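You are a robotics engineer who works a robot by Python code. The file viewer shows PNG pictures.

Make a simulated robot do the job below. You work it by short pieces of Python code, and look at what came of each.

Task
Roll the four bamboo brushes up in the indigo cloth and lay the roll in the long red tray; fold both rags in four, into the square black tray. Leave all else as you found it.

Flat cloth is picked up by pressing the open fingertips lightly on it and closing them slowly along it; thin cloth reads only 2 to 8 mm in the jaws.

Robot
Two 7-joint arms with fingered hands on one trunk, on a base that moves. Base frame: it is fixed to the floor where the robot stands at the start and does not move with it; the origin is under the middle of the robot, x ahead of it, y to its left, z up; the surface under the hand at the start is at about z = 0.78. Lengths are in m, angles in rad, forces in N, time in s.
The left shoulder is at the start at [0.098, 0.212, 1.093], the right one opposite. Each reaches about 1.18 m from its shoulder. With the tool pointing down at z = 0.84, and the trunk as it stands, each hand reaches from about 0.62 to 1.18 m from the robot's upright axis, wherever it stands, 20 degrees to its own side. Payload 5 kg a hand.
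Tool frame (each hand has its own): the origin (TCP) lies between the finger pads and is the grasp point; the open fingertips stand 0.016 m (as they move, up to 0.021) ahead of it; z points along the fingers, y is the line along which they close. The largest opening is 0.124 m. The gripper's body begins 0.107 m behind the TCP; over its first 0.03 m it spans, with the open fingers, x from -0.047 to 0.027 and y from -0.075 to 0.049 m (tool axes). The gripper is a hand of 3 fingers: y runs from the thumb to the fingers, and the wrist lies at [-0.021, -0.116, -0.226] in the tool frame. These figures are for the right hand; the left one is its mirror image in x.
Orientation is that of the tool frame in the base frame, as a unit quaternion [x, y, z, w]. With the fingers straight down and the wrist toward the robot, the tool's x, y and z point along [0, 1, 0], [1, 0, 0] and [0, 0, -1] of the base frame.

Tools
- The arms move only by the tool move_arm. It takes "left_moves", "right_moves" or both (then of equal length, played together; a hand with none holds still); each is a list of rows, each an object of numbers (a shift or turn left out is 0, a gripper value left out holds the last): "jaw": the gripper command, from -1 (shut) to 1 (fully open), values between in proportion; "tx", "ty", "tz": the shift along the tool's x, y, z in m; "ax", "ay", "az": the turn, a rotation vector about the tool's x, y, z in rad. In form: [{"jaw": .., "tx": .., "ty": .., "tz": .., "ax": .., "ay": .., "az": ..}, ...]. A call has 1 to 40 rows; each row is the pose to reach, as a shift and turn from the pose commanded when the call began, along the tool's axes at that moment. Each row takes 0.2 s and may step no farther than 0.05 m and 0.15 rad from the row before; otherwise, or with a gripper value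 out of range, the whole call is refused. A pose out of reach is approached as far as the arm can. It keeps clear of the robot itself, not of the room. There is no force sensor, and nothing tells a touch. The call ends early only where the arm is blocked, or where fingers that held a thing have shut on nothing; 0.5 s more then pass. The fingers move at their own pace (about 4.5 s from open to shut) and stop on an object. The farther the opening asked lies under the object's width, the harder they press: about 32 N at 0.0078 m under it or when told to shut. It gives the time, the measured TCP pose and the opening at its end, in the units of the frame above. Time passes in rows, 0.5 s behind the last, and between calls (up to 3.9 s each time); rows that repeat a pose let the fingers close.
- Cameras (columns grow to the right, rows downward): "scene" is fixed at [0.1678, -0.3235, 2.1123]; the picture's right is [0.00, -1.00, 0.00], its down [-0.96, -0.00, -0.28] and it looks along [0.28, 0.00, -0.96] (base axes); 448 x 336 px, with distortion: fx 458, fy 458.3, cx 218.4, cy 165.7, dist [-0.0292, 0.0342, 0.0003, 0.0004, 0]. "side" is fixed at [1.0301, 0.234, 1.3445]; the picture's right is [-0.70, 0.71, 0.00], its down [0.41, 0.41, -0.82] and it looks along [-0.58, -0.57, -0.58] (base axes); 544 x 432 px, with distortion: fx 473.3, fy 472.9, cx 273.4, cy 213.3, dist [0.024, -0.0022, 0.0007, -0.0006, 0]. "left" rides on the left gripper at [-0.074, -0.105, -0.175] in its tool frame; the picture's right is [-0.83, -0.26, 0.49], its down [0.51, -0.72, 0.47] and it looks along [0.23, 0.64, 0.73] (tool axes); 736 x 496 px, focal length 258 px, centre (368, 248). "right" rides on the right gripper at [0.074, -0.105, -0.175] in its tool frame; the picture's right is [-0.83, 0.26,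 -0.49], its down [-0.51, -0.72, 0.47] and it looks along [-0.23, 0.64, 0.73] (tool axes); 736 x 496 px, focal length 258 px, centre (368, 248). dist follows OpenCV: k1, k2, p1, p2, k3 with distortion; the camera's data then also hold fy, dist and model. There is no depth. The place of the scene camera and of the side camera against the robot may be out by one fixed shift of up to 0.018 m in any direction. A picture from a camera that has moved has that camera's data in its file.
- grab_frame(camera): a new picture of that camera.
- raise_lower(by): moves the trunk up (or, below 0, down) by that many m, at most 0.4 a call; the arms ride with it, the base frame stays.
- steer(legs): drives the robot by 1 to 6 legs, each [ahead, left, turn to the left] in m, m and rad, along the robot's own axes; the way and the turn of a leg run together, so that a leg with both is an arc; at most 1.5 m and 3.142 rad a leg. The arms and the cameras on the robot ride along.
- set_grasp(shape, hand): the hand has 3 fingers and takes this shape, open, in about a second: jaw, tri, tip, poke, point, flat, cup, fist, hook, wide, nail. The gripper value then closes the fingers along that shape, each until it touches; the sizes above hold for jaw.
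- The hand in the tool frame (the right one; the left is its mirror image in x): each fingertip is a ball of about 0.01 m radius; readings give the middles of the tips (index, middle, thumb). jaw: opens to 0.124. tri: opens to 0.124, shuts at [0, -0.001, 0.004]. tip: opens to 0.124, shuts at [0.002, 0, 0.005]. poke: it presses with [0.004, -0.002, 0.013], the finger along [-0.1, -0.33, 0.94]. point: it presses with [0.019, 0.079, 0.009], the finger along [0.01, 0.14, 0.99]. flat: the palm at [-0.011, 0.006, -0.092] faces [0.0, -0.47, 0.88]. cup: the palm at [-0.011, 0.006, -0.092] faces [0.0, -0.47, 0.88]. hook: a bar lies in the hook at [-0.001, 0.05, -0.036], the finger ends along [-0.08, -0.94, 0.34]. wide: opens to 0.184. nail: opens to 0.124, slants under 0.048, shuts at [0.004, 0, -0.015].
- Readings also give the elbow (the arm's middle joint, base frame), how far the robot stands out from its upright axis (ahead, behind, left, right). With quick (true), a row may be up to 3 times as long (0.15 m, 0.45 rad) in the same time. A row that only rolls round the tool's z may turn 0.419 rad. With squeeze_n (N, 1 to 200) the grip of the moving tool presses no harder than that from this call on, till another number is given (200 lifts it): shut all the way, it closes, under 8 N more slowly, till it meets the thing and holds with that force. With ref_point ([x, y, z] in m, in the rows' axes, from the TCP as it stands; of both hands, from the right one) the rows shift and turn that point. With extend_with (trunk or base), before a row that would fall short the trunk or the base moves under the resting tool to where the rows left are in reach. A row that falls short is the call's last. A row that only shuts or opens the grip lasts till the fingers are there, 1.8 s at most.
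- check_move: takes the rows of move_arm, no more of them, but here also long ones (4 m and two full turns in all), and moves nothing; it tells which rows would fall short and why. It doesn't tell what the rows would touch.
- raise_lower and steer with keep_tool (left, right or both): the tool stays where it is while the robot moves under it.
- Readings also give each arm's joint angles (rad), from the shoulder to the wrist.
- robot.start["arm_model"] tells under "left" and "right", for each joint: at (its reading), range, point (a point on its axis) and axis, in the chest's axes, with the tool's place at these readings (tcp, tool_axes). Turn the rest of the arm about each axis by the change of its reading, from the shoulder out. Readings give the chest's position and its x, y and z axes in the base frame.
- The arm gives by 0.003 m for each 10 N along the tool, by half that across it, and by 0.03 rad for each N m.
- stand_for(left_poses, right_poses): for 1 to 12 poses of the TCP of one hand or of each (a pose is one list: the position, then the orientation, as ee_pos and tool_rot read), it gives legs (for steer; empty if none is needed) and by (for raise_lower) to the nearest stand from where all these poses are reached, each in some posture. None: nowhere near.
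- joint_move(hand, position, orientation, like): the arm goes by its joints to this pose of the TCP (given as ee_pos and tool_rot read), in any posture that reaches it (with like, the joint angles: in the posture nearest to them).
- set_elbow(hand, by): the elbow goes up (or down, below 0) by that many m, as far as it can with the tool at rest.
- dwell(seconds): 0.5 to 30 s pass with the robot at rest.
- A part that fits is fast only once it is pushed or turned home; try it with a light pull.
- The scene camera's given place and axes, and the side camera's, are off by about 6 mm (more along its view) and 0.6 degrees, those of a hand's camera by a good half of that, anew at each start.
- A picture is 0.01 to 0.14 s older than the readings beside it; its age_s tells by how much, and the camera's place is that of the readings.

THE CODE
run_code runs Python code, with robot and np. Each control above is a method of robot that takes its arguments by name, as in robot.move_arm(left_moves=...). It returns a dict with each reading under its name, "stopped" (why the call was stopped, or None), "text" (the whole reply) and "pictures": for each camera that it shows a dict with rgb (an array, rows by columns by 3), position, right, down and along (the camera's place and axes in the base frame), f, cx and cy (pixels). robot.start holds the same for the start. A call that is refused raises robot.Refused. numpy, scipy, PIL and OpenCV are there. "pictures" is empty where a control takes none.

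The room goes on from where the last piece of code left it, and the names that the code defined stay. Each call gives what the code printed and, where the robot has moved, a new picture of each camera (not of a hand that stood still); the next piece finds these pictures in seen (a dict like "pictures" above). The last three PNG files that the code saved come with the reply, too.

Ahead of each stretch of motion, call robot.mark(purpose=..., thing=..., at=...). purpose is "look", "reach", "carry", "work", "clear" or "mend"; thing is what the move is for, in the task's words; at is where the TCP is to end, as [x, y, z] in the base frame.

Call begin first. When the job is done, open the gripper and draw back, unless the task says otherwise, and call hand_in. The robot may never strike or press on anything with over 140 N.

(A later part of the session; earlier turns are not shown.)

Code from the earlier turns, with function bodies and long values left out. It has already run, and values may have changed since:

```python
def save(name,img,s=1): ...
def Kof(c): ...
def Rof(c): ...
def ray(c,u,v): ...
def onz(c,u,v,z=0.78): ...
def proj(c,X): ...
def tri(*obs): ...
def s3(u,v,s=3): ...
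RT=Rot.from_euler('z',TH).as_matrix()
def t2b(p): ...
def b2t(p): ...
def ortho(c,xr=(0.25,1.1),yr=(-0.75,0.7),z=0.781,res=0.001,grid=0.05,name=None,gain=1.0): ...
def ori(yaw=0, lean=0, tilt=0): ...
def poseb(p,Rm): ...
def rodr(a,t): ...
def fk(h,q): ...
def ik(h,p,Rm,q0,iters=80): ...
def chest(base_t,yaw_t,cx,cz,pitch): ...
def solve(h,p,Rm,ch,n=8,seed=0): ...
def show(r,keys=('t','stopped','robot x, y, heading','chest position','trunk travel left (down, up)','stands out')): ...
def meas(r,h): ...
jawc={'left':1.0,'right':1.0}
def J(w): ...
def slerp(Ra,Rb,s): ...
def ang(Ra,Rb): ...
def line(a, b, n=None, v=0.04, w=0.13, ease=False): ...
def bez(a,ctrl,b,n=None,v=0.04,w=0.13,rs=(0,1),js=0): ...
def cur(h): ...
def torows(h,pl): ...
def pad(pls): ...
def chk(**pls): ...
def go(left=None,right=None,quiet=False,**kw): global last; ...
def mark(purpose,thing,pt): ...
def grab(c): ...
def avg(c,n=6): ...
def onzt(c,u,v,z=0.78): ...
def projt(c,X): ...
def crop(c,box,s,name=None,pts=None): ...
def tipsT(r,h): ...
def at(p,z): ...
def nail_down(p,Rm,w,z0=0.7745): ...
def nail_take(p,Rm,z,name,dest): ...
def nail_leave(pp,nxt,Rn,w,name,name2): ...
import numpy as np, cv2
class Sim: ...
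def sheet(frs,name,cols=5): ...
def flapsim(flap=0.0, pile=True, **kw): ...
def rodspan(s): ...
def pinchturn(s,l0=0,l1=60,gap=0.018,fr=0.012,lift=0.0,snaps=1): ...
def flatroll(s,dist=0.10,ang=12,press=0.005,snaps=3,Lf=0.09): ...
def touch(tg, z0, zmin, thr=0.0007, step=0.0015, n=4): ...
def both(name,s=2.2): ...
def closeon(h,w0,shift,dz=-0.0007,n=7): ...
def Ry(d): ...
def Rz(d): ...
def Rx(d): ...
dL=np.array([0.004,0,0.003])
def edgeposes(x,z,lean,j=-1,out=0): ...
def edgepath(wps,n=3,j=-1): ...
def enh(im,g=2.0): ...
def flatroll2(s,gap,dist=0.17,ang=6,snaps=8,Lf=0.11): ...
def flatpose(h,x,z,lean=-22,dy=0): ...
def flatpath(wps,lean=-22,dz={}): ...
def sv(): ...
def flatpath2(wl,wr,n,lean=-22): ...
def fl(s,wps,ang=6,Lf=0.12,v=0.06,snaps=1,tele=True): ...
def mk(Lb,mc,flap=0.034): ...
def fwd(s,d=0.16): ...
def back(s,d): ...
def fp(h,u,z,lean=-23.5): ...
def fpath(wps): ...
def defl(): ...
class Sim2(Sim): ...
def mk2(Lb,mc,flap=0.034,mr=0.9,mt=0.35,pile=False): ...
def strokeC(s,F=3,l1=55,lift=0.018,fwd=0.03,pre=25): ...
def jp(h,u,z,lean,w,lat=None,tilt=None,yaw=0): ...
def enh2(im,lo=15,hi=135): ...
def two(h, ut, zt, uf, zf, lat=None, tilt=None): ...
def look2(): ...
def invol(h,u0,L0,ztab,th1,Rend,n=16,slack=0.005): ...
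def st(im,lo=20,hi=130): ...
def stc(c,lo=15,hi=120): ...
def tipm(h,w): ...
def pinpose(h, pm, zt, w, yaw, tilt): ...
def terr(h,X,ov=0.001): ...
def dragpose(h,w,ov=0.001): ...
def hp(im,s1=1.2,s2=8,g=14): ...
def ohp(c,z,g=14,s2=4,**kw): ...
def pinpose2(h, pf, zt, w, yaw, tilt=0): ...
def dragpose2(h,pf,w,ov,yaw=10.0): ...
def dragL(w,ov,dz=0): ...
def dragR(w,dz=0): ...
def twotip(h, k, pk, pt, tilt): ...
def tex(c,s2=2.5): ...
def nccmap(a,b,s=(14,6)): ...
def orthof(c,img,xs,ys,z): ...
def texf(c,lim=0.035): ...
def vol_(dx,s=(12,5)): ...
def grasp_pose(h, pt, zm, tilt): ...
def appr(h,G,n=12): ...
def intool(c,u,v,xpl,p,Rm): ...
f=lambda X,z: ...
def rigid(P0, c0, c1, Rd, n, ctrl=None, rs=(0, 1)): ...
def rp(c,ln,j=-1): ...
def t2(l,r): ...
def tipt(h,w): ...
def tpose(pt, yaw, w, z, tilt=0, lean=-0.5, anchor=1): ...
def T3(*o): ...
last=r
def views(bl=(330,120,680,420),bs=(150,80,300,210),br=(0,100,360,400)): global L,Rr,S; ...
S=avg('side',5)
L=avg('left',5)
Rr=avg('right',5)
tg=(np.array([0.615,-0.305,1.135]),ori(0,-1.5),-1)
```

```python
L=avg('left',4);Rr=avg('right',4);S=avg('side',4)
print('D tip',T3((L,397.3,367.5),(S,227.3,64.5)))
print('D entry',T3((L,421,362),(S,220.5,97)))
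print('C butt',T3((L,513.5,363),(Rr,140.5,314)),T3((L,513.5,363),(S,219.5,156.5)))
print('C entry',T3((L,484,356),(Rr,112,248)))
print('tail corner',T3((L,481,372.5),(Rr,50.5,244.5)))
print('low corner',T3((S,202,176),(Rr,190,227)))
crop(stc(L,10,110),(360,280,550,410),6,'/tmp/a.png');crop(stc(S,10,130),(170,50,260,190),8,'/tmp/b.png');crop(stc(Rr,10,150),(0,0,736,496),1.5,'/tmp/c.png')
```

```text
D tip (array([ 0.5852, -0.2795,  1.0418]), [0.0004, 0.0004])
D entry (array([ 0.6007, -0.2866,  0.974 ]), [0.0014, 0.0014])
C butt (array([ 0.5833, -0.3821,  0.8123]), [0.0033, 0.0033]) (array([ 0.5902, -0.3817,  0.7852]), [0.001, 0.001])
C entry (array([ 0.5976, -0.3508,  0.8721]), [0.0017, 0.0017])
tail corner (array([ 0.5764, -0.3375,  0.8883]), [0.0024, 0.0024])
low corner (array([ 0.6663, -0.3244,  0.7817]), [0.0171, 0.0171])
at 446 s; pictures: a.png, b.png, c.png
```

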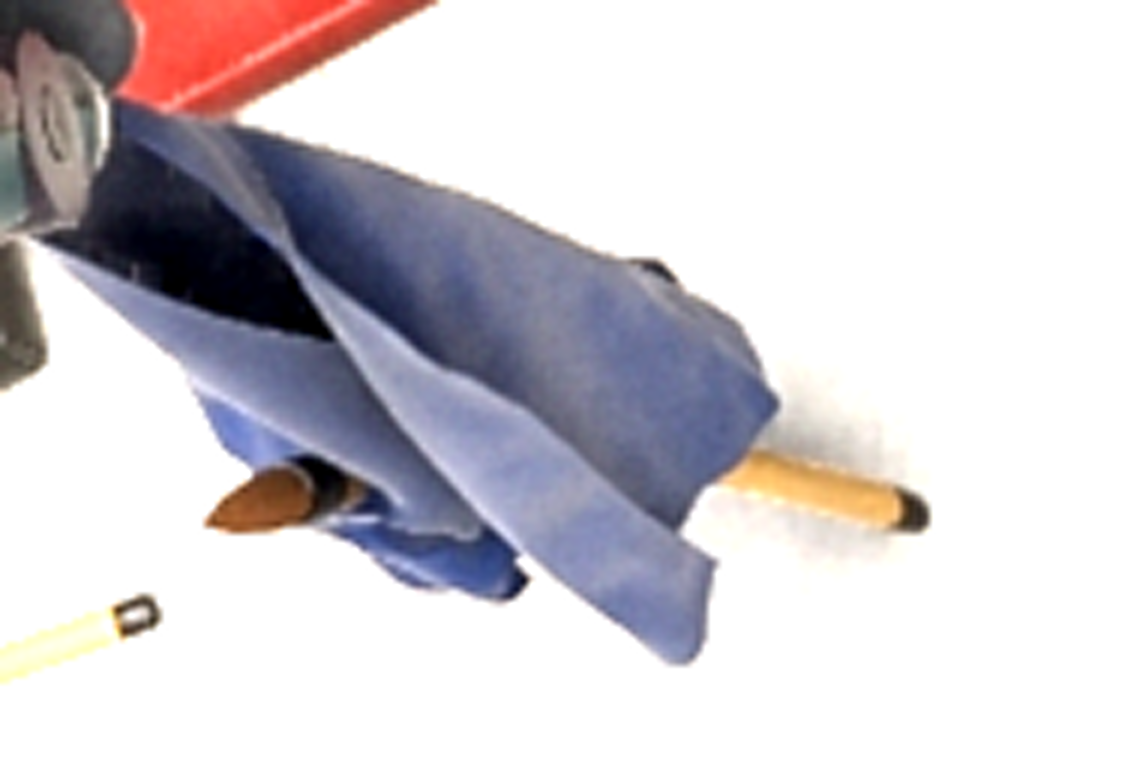

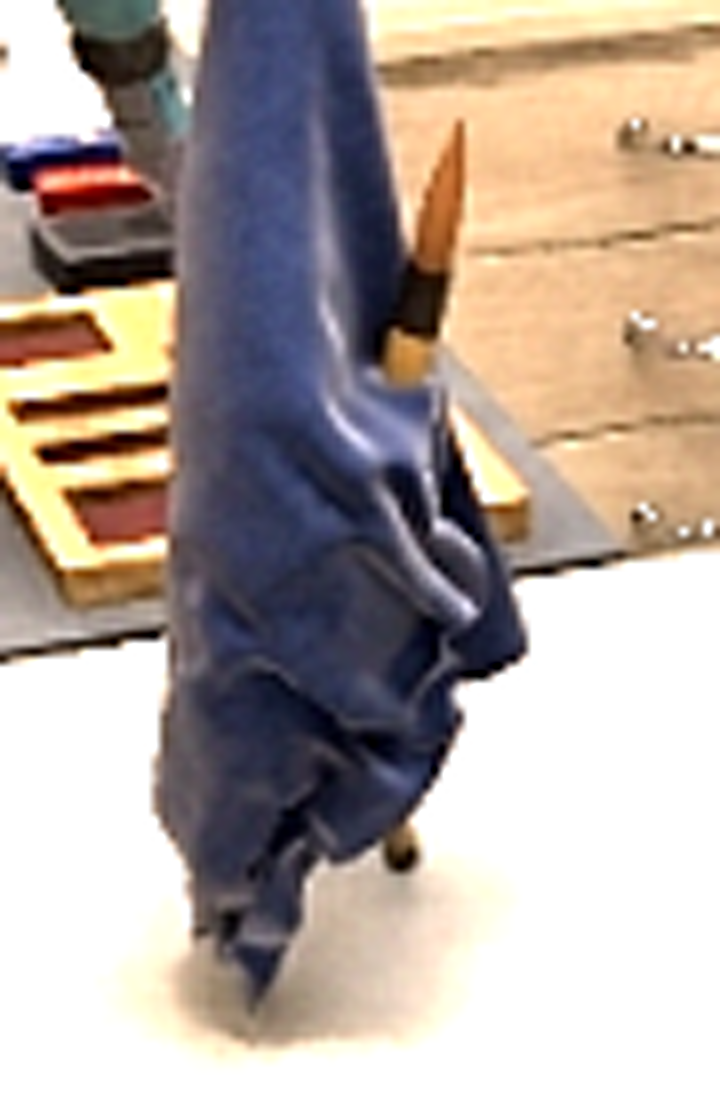

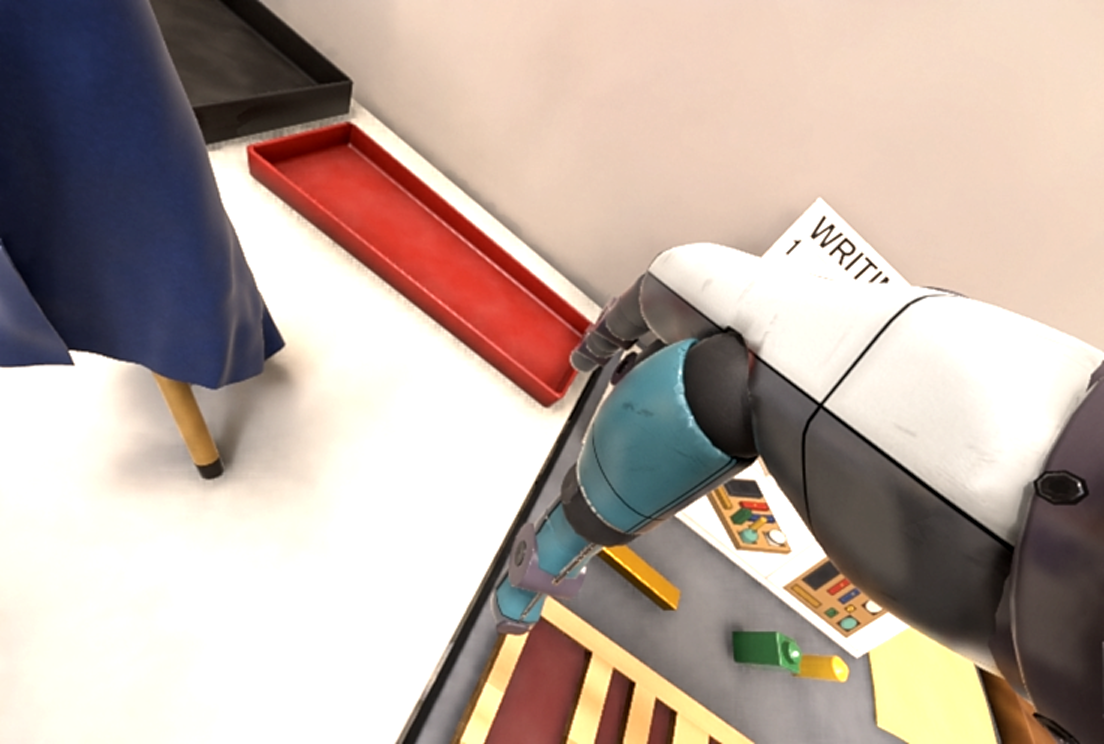

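```python
def plane(c,a,b):
    o,d1=ray(c,*a);_,d2=ray(c,*b);n=np.cross(d1,d2);n/=np.linalg.norm(n);return b2t(o),RT.T@n
crop(Rr,(90,230,170,330),10,'/tmp/a.png');crop(L,(470,340,530,380),14,'/tmp/b.png');crop(S,(205,140,235,170),25,'/tmp/c.png')
oR,nR=plane(Rr,(113.5,252),(139.5,311));oL,nL=plane(L,(484,358.3),(511,364.6))
u=np.cross(nR,nL);u*=np.sign(u[2])/np.linalg.norm(u);print(u, np.degrees(np.arccos(abs(nR@nL))))
print(onzt(Rr,140.5,316,0.783),onzt(L,514,365.3,0.786),onzt(S,219.7,157,0.784))
print(last['right_joints'] if 'right_joints' in last else [k for k in last.keys()])
print([(j['range']) for j in robot.start['arm_model']['right']['joints']] if 'joints' in robot.start['arm_model']['right'] else robot.start['arm_model']['right'])
```

```text
[0.2596 0.5372 0.8025] 14.154565823933094
[ 0.5824 -0.3749  0.783 ] [ 0.5877 -0.3807  0.786 ] [ 0.5891 -0.3806  0.784 ]
['stopped', 'text', 't', 'left_ee_pos', 'left_tool_rot', 'left_width', 'left_shape', 'left_fingertips', 'left_joint angles', 'left_elbow', 'right_ee_pos', 'right_tool_rot', 'right_width', 'right_shape', 'right_fingertips', 'right_joint angles', 'right_elbow', "left joints allow a turn about the tool's z of", 'trunk travel left (down, up)', 'robot x, y, heading', 'stands out', 'chest position', 'chest axes', 'pictures']
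{'at': [1.28317, 2.13593, -0.96726, 1.96175, 2.02092, -0.57788, -0.16092], 'range': [[-1.15192, 2.96706], [-0.40143, 2.56563], [-2.56563, 2.56563], [0.03491, 2.51327], [-2.86234, 2.86234], [-2.00713, 2.00713], [-3.00197, 3.00197]], 'point': [[0.02, -0.128, 0.0], [0.02, -0.2117, 0.0], [-0.0537, -0.3329, 0.0218], [-0.1959, -0.6316, 0.0851], [-0.0659, -0.6778, 0.132], [0.2227, -0.7036, 0.211], [0.2752, -0.7033, 0.1945]], 'axis': [[0.0, -1.0, 0.0], [-0.2836, 0.0, -0.9589], [-0.5135, -0.8445, 0.1519], [-0.2261, 0.3039, 0.9255], [0.961, -0.0858, 0.2629], [-0.0451, -0.9866, -0.1571], [0.954, 0.0042, -0.2998]], 'slides': [False, False, False, False, False, False, False], 'tcp': [0.448, -0.681, 0.095], 'tool_axes': [[-0.003, 1.0, 0.0043], [0.8136, -0.0001, 0.5815], [0.5815, 0.0053, -0.8136]]}
at 446 s; pictures: a.png, b.png, c.png
```

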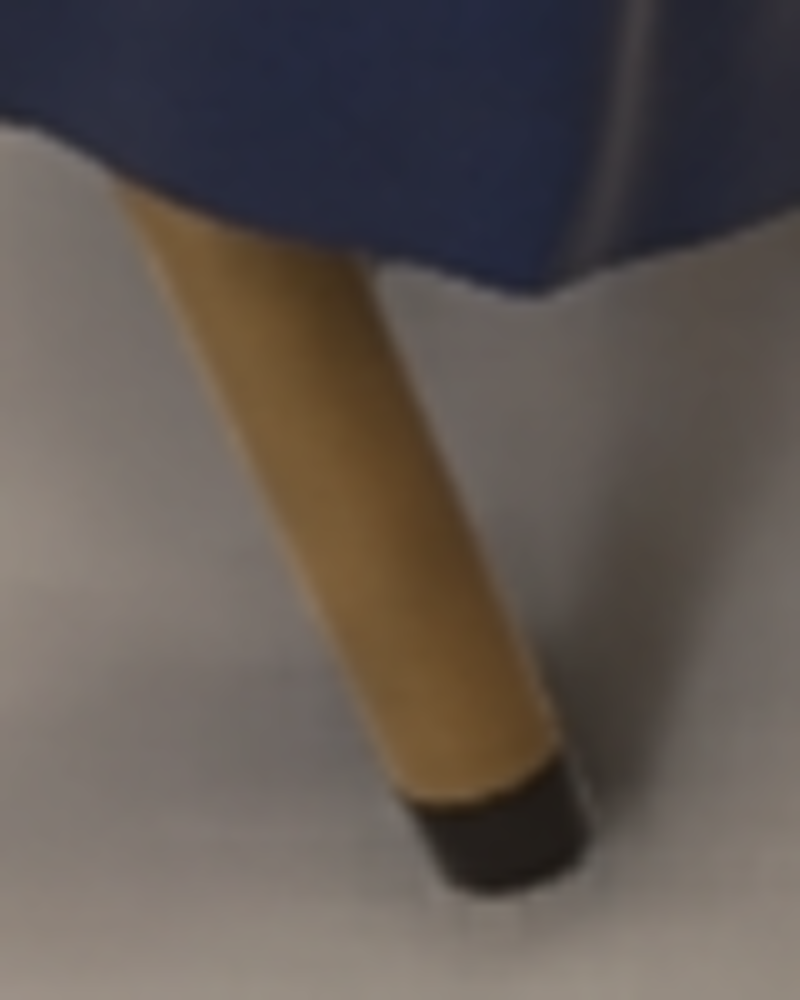

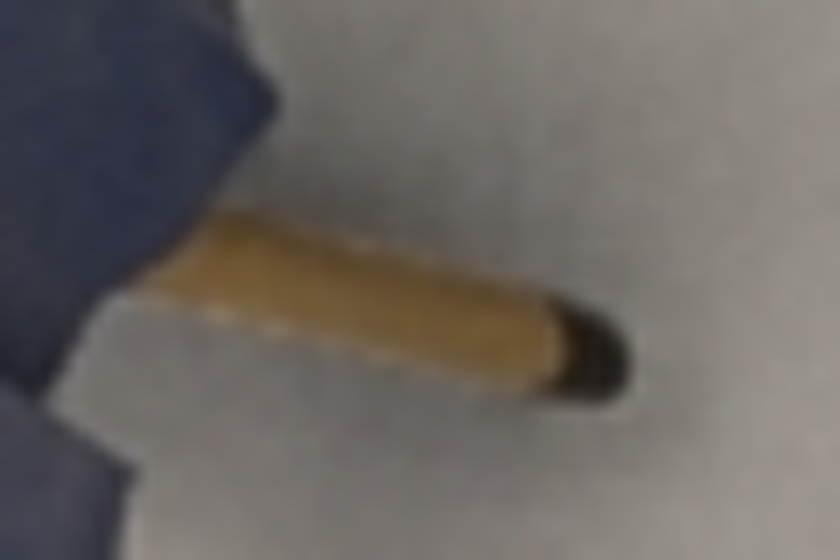

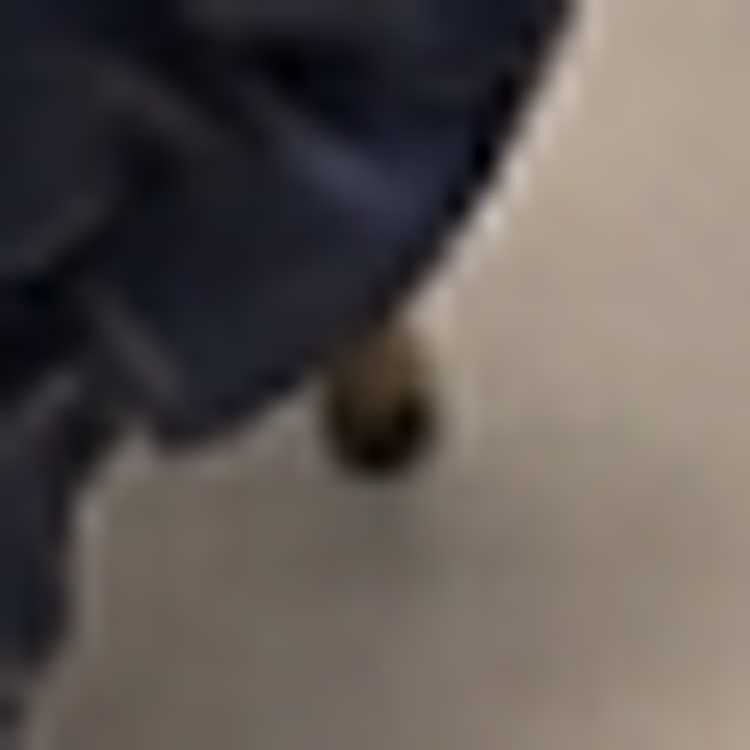

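```python
from scipy.ndimage import map_coordinates
def edges(c,a,b,half=16,n=24):
    im=c['rgb'].astype(float);f=(im[...,0]-im[...,2])/(im.sum(-1)+20)
    a=np.array(a,float);b=np.array(b,float);d=(b-a)/np.linalg.norm(b-a);m=np.array([-d[1],d[0]])
    ts=np.arange(-half,half,0.1);E=[[],[]]
    for s in np.linspace(0,1,n):
        p=a+(b-a)*s;P=p+ts[:,None]*m;v=map_coordinates(f,[P[:,1],P[:,0]],order=1)
        i0=len(ts)//2
        for k,sg in enumerate((1,-1)):
            bg=v[-15:].mean() if sg>0 else v[:15].mean();i=i0
            th=bg+0.4*(v[i0-20:i0+20].mean()-bg)
            while 0<i<len(ts)-1 and v[i]>th:i+=sg
            E[k].append(P[i])
    out=[]
    for e in E:
        e=np.array(e);mu=e.mean(0);dd=np.linalg.svd(e-mu)[2][0];out.append((mu-dd*15,mu+dd*15))
    return out
def cyl(c,a,b,rad=0.006,**k):
    E=edges(c,a,b,**k);o,n1=plane(c,*E[0]);_,n2=plane(c,*E[1]);n2*=np.sign(n1@n2)
    u=np.cross(n1,n2);u/=np.linalg.norm(u);u*=np.sign(u[2]);al=np.arccos(n1@n2)/2
    n=(n1+n2);n/=np.linalg.norm(n);e=np.cross(n,u);dd=RT.T@ray(c,*a)[1];e*=np.sign(e@dd)
    return o,n,u,e,al
o,n,u,e,al=cyl(Rr,(118,261),(136.5,301));print(u,al,'axis dist for r=.006',0.006/np.sin(al))
Bt=onzt(Rr,140,314,0.784);print(Bt,'perp dist',(Bt-o)@e,'-> radius',(Bt-o)@e*np.sin(al))
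o2,n2,u2,e2,al2=cyl(L,(488,359),(505,363.5),half=8,n=12)
uu=np.cross(n,n2);uu*=np.sign(uu[2])/np.linalg.norm(uu);print(uu)
for uu in [u,np.array([0.08,0.33,0.94]),np.array([0.26,0.537,0.8025])]:
    print(projt(S,[onzt(S,219.7,157,0.784)+uu*s for s in (0,0.02,0.2)]).round(1).tolist(),(Bt+uu*0.22).round(3))
```

```text
[0.2162 0.4365 0.8733] 0.023052844654396255 axis dist for r=.006 0.26029462118695124
[ 0.5834 -0.3734  0.784 ] perp dist 0.2517538263070484 -> radius 0.005803127820906405
[0.2383 0.4858 0.8409]
[[219.7, 157.0], [218.5, 152.5], [206.1, 105.1]] [ 0.631 -0.277  0.976]
[[219.7, 157.0], [219.3, 151.5], [215.4, 93.6]] [ 0.601 -0.301  0.991]
[[219.7, 157.0], [218.5, 153.5], [205.1, 115.8]] [ 0.641 -0.255  0.961]
at 446 s; pictures: none, as the robot has not moved
```

```python
uC=np.array([0.22,0.45,0.865]);uC/=np.linalg.norm(uC)
def frame(u,yh):
    y=np.array(yh,float);y-=u*(y@u);y/=np.linalg.norm(y);return np.stack([u,y,np.cross(u,y)],1)
RC=frame(uC,(1,-0.15,0));gC=Bt+uC*0.048
GC=(gC-RC@[0,0,0.004],RC,J(0.04));PC=(GC[0]-RC[:,2]*0.05,RC,J(0.04))
print(RC.round(2),GC[0],PC[0],'wrist',GC[0]+RC@[-0.021,-0.116,-0.226])
p1=bez(cur('right'),[(0.61,-0.48,0.88)],PC);p2=line(PC,GC,n=4)
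park=(np.array([0.47,-0.125,0.80]),ori(0,-1.5),J(0.01))
p3=bez(GC,[(0.53,-0.36,0.87),(0.47,-0.16,0.90)],park)
print(len(p1),len(p3))
r=chk(right=p1+p2);r=chk(right=p1+p2+p3);print(r['text'])
print(last['right_elbow'],b2t(last['right_elbow']),b2t(last['left_elbow']))
```

```text
[[ 0.22  0.97  0.13]
 [ 0.45 -0.22  0.87]
 [ 0.87 -0.13 -0.48]] [ 0.5934 -0.3552  0.8275] [ 0.5869 -0.3985  0.8516] wrist [ 0.4473 -0.535   0.9339]
11 11
CHECK every row is in reach
right fingertips at the last pose, as now bent (base frame): [[0.459, -0.603, 0.818], [0.366, -0.607, 0.844], [0.344, -0.519, 0.836]]
CHECK every row is in reach
right fingertips at the last pose, as now bent (base frame): [[0.446, -0.331, 0.799], [0.37, -0.313, 0.857], [0.314, -0.274, 0.796]]
every row is in reach
right fingertips at the last pose, as now bent (base frame): [[0.446, -0.331, 0.799], [0.37, -0.313, 0.857], [0.314, -0.274, 0.796]]
[-0.136, -0.9111, 1.18] [ 0.2411 -0.8891  1.18  ] [0.3695 0.1335 1.271 ]
at 448 s; pictures: scene, side
```

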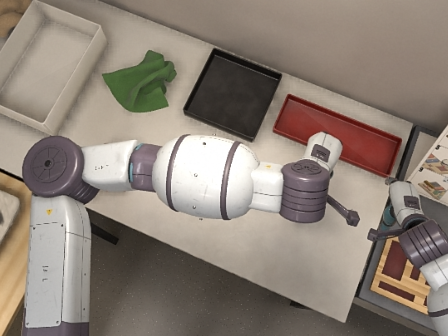

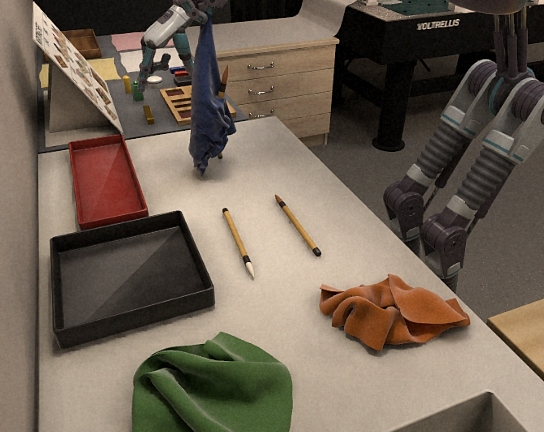

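```python
mark('mend','bamboo brush',GC[0])
r=robot.set_grasp(shape='jaw',hand='right');last=r;jawc['right']=1.0
p1=bez(cur('right'),[(0.61,-0.48,0.89)],PC,n=13)
r=go(right=p1,squeeze_n=10)
print(b2t(r['right_elbow']),r['right_joint angles'])
Rr=grab('right');S=grab('side');L=grab('left')
pts=[Bt+uC*s for s in (0,0.02,0.04,0.06,0.08)]
print(projt(Rr,pts).round(1))
crop(Rr,(240,220,440,420),5,'/tmp/a.png',pts=pts)
```

```text
t 452.4 right at [ 0.5874 -0.3986  0.8519] err mm [ 0.4 -0.   0.3] rot [0.001 0.    0.001] w 0.0406 tips [[0.0087, 0.0291, 0.0053], [-0.0161, 0.0295, 0.0041], [-0.0007, -0.0308, 0.0035]]
[ 0.1296 -0.8832  1.0291] [0.916, 0.913, -0.997, 1.895, 0.569, -0.398, 1.766]
[[383.5 340.7]
 [367.2 332.3]
 [350.2 323.5]
 [332.6 314.4]
 [314.3 304.9]]
at 453 s; pictures: scene, right, side, a.png
```

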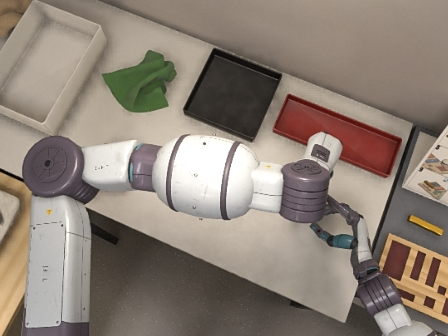

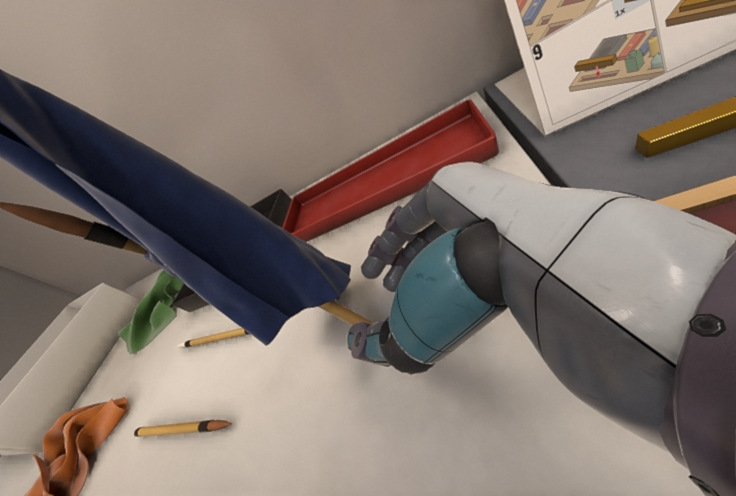

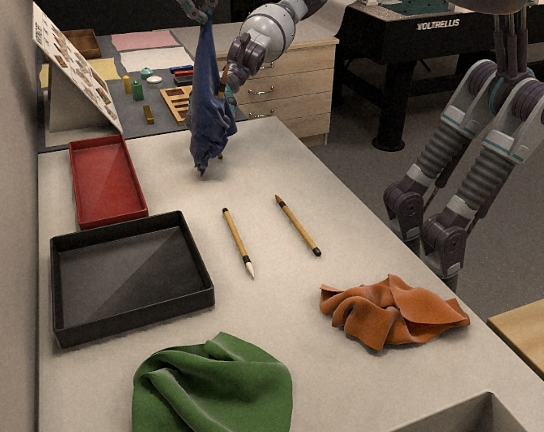

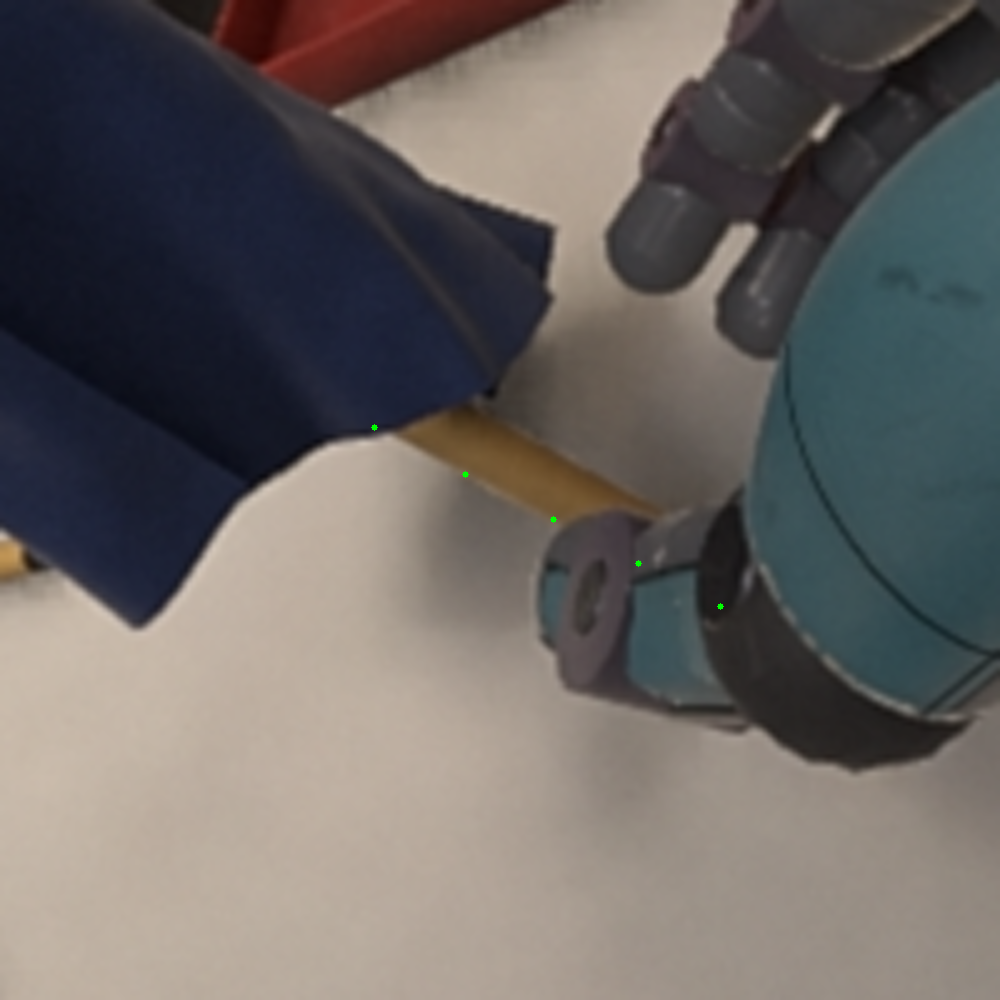

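```python
o3,n3,u3,e3,al3=cyl(Rr,(334,307.5),(354,317.8),half=11,n=14)
print('dist by width',0.0058/np.sin(al3),'pred',(gC-o3)@e3,'angle between planes',np.degrees(np.arccos(abs(n3@n))),np.degrees(np.arccos(abs(n3@n2))))
print('plane offsets of gC',(gC-o)@n,(gC-o3)@n3,(gC+dL-o2)@n2, n,n3,n2)
print('u . n',uC@n,uC@n3,uC@n2)
# current left view
o4,n4,u4,e4,al4=cyl(L,(488,359),(505,363.5),half=8,n=12);print('left now',(gC+dL-o4)@n4,(gC-o4)@e4,0.0058/np.sin(al4))
tp=tipsT(r,'right');print(projt(Rr,tp).round(1))
crop(Rr,(300,220,440,380),6,'/tmp/a.png',pts=tp)
crop(L,(440,300,600,420),6,'/tmp/b.png',pts=[Bt+dL+uC*s for s in (0,0.02,0.04,0.06,0.08)]+list(tp+dL))
```

```text
dist by width 0.19723355173743315 pred 0.20136951659466704 angle between planes 12.672443027771648 3.298020328387884
plane offsets of gC 0.0008384382931854346 0.005827666169401676 0.003721603271465187 [-0.9084  0.4178  0.0161] [-0.8041  0.5897 -0.075 ] [-0.7856  0.6055 -0.1271]
u . n 0.002086555520703481 0.023589256596961955 -0.010345141673816652
left now 0.0032346283720405054 0.31022284652418425 0.3005374665359255
[[368.1 271.4]
 [391.3 283.6]
 [359.  338.3]]
at 453 s; pictures: a.png, b.png
```

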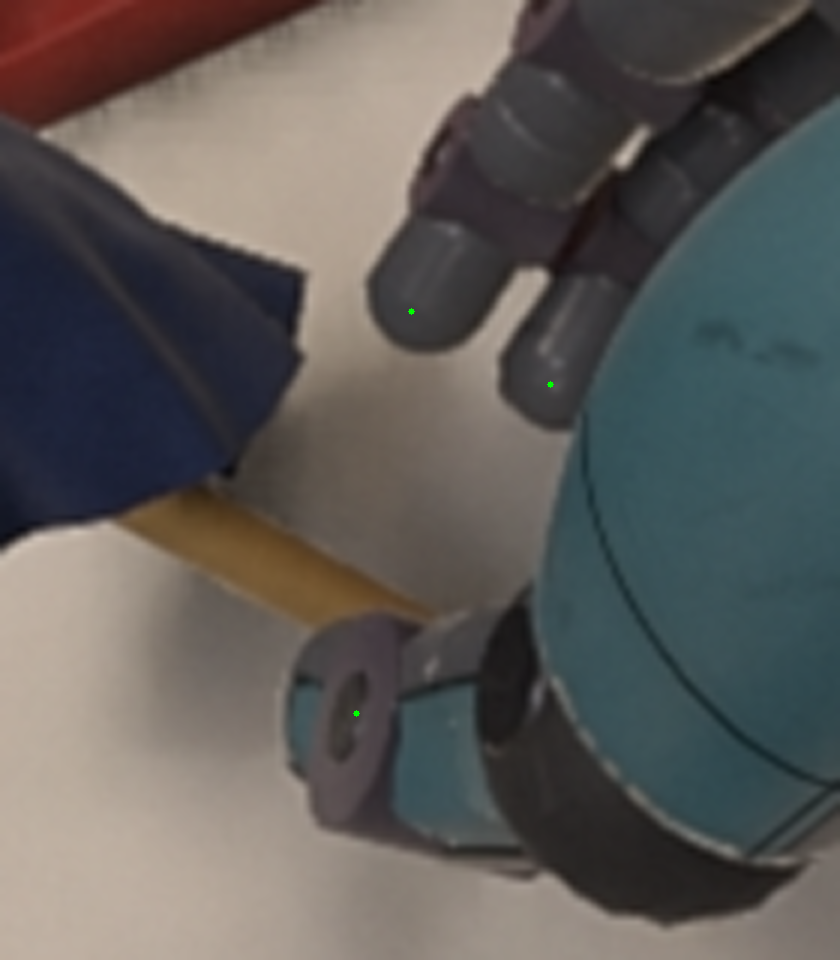

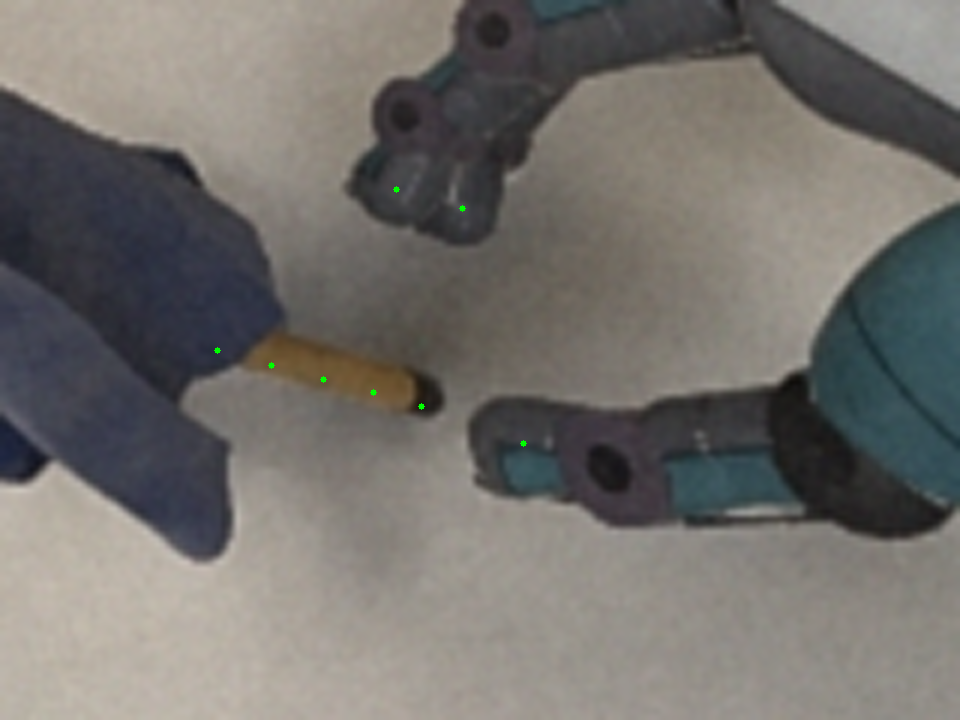

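```python
gC2=gC-0.0033*n3-0.002*e3
GC=(gC2-RC@[0.003,0,0.003],RC,J(0.04));print(RC.T@(gC2-gC))
r=go(right=line(cur('right'),GC,n=5,ease=True)+[(GC[0],RC,J(0.02))]*2+[(GC[0],RC,-1)],squeeze_n=10)
Rr=grab('right');L=grab('left')
crop(Rr,(240,200,440,400),5,'/tmp/a.png');crop(L,(420,300,580,420),6,'/tmp/b.png')
```

```text
[-0.0009  0.0021 -0.0031]
t 457.0 right at [ 0.5942 -0.359   0.8251] err mm [-0.2  0.2  0.2] rot [0.001 0.    0.001] w 0.0056 tips [[0.0084, 0.013, 0.0061], [-0.016, 0.0133, 0.0041], [0.0003, -0.0158, 0.0038]]
at 458 s; pictures: scene, right, side, a.png, b.png
```

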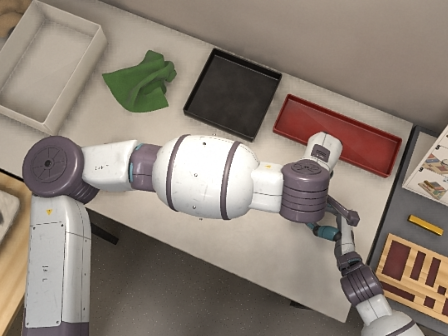

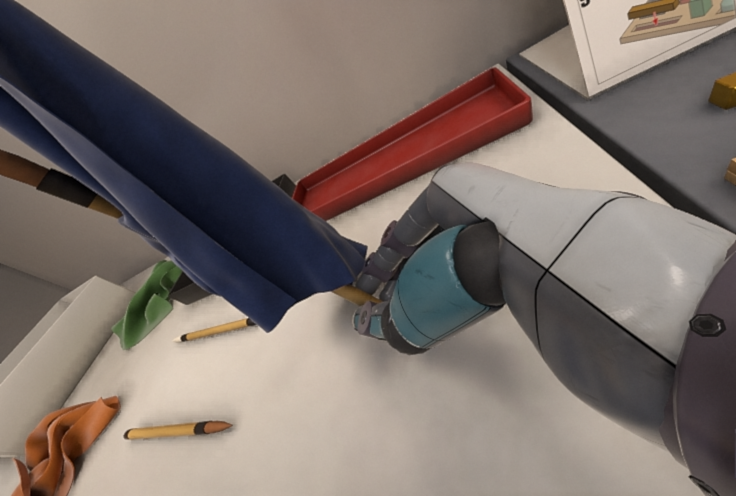

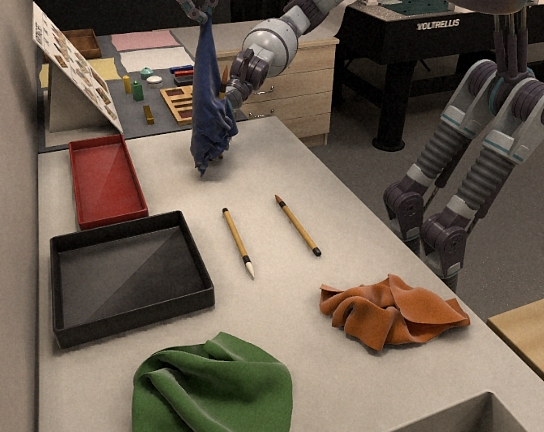

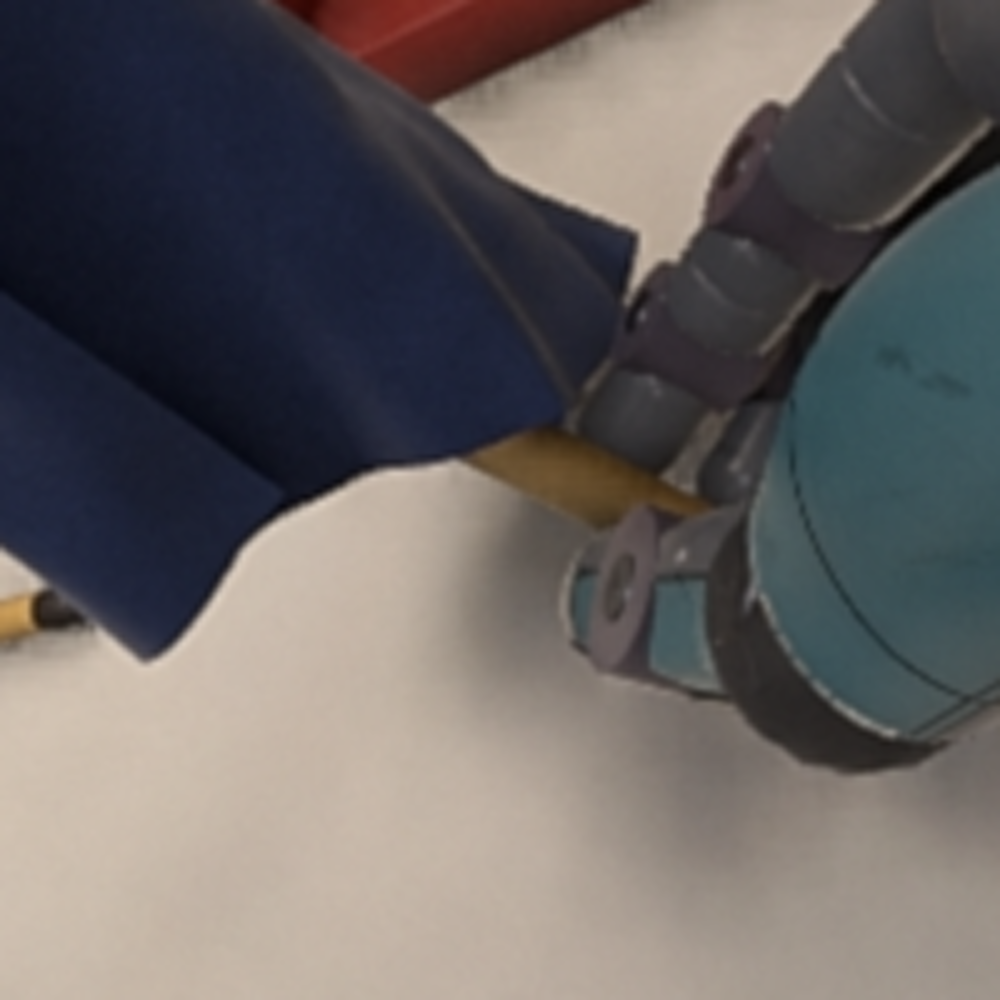

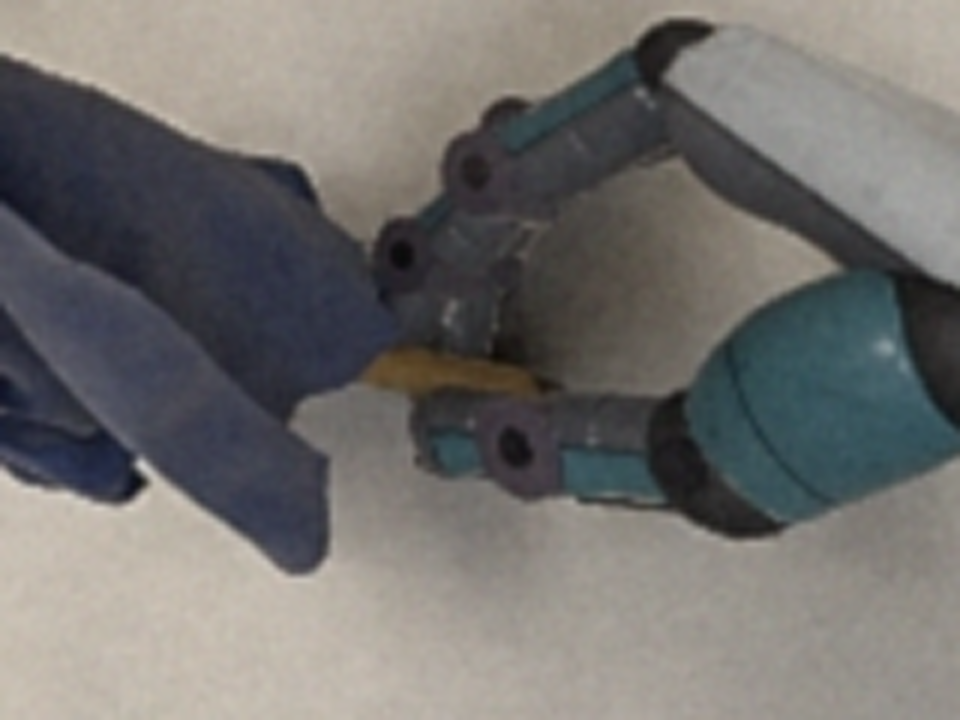

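```python
u1=np.array([0.25,0.95,0.14]);u1/=np.linalg.norm(u1);R1=frame(u1,(1,-0.25,0))
P1=(np.array([0.545,-0.455,0.832]),R1,-1)
pr=bez(cur('right'),[(0.578,-0.395,0.832)],P1,n=14)
tg=(np.array([0.635,-0.295,1.215]),ori(0,-1.5),-1)
pl=line(cur('left'),tg,n=14,ease=True)
for a,b in zip(pr[::3],pl[::3]): print((a[0]+a[1]@[0.175,0,0.003]).round(3),(a[0]+a[1]@[-0.046,0,0.003]).round(3),b[0].round(3))
c=chk(left=pl,right=pr)
if 'every row' in c['text']:
    mark('mend','bamboo brush',P1[0])
    r=go(left=pl,right=pr)
    views(bl=(330,250,630,490),bs=(150,0,300,200),br=(0,0,450,400))
```

```text
[ 0.632 -0.276  0.972] [ 0.582 -0.384  0.785] [ 0.615 -0.305  1.136]
[ 0.625 -0.27   0.955] [ 0.572 -0.41   0.793] [ 0.619 -0.303  1.151]
[ 0.614 -0.268  0.927] [ 0.559 -0.442  0.802] [ 0.625 -0.3    1.175]
[ 0.602 -0.273  0.892] [ 0.546 -0.472  0.812] [ 0.631 -0.297  1.199]
[ 0.592 -0.284  0.861] [ 0.536 -0.494  0.821] [ 0.635 -0.295  1.214]
CHECK every row is in reach
left fingertips at the last pose, as now bent (base frame): [[0.469, -0.536, 1.211], [0.479, -0.514, 1.212], [0.464, -0.524, 1.216]]
right fingertips at the last pose, as now bent (base frame): [[0.331, -0.636, 0.827], [0.317, -0.655, 0.825], [0.304, -0.625, 0.828]]
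t 460.7 left at [ 0.6352 -0.2951  1.2144] err mm [ 0.2 -0.1 -0.6] rot [-0.003  0.004 -0.   ] w 0.0042 tips [[-0.008, 0.0099, 0.0037], [0.0161, 0.0112, 0.0045], [0.0009, -0.0001, -0.0009]]
t 460.7 right at [ 0.5444 -0.4551  0.832 ] err mm [-0.6 -0.1  0. ] rot [-0.002 -0.002 -0.   ] w 0.0056 tips [[0.0084, 0.013, 0.0061], [-0.0165, 0.01, 0.0029], [-0.0014, -0.0143, 0.0026]]
at 461 s; pictures: scene, right, left, side, a.png, b.png, c.png
```

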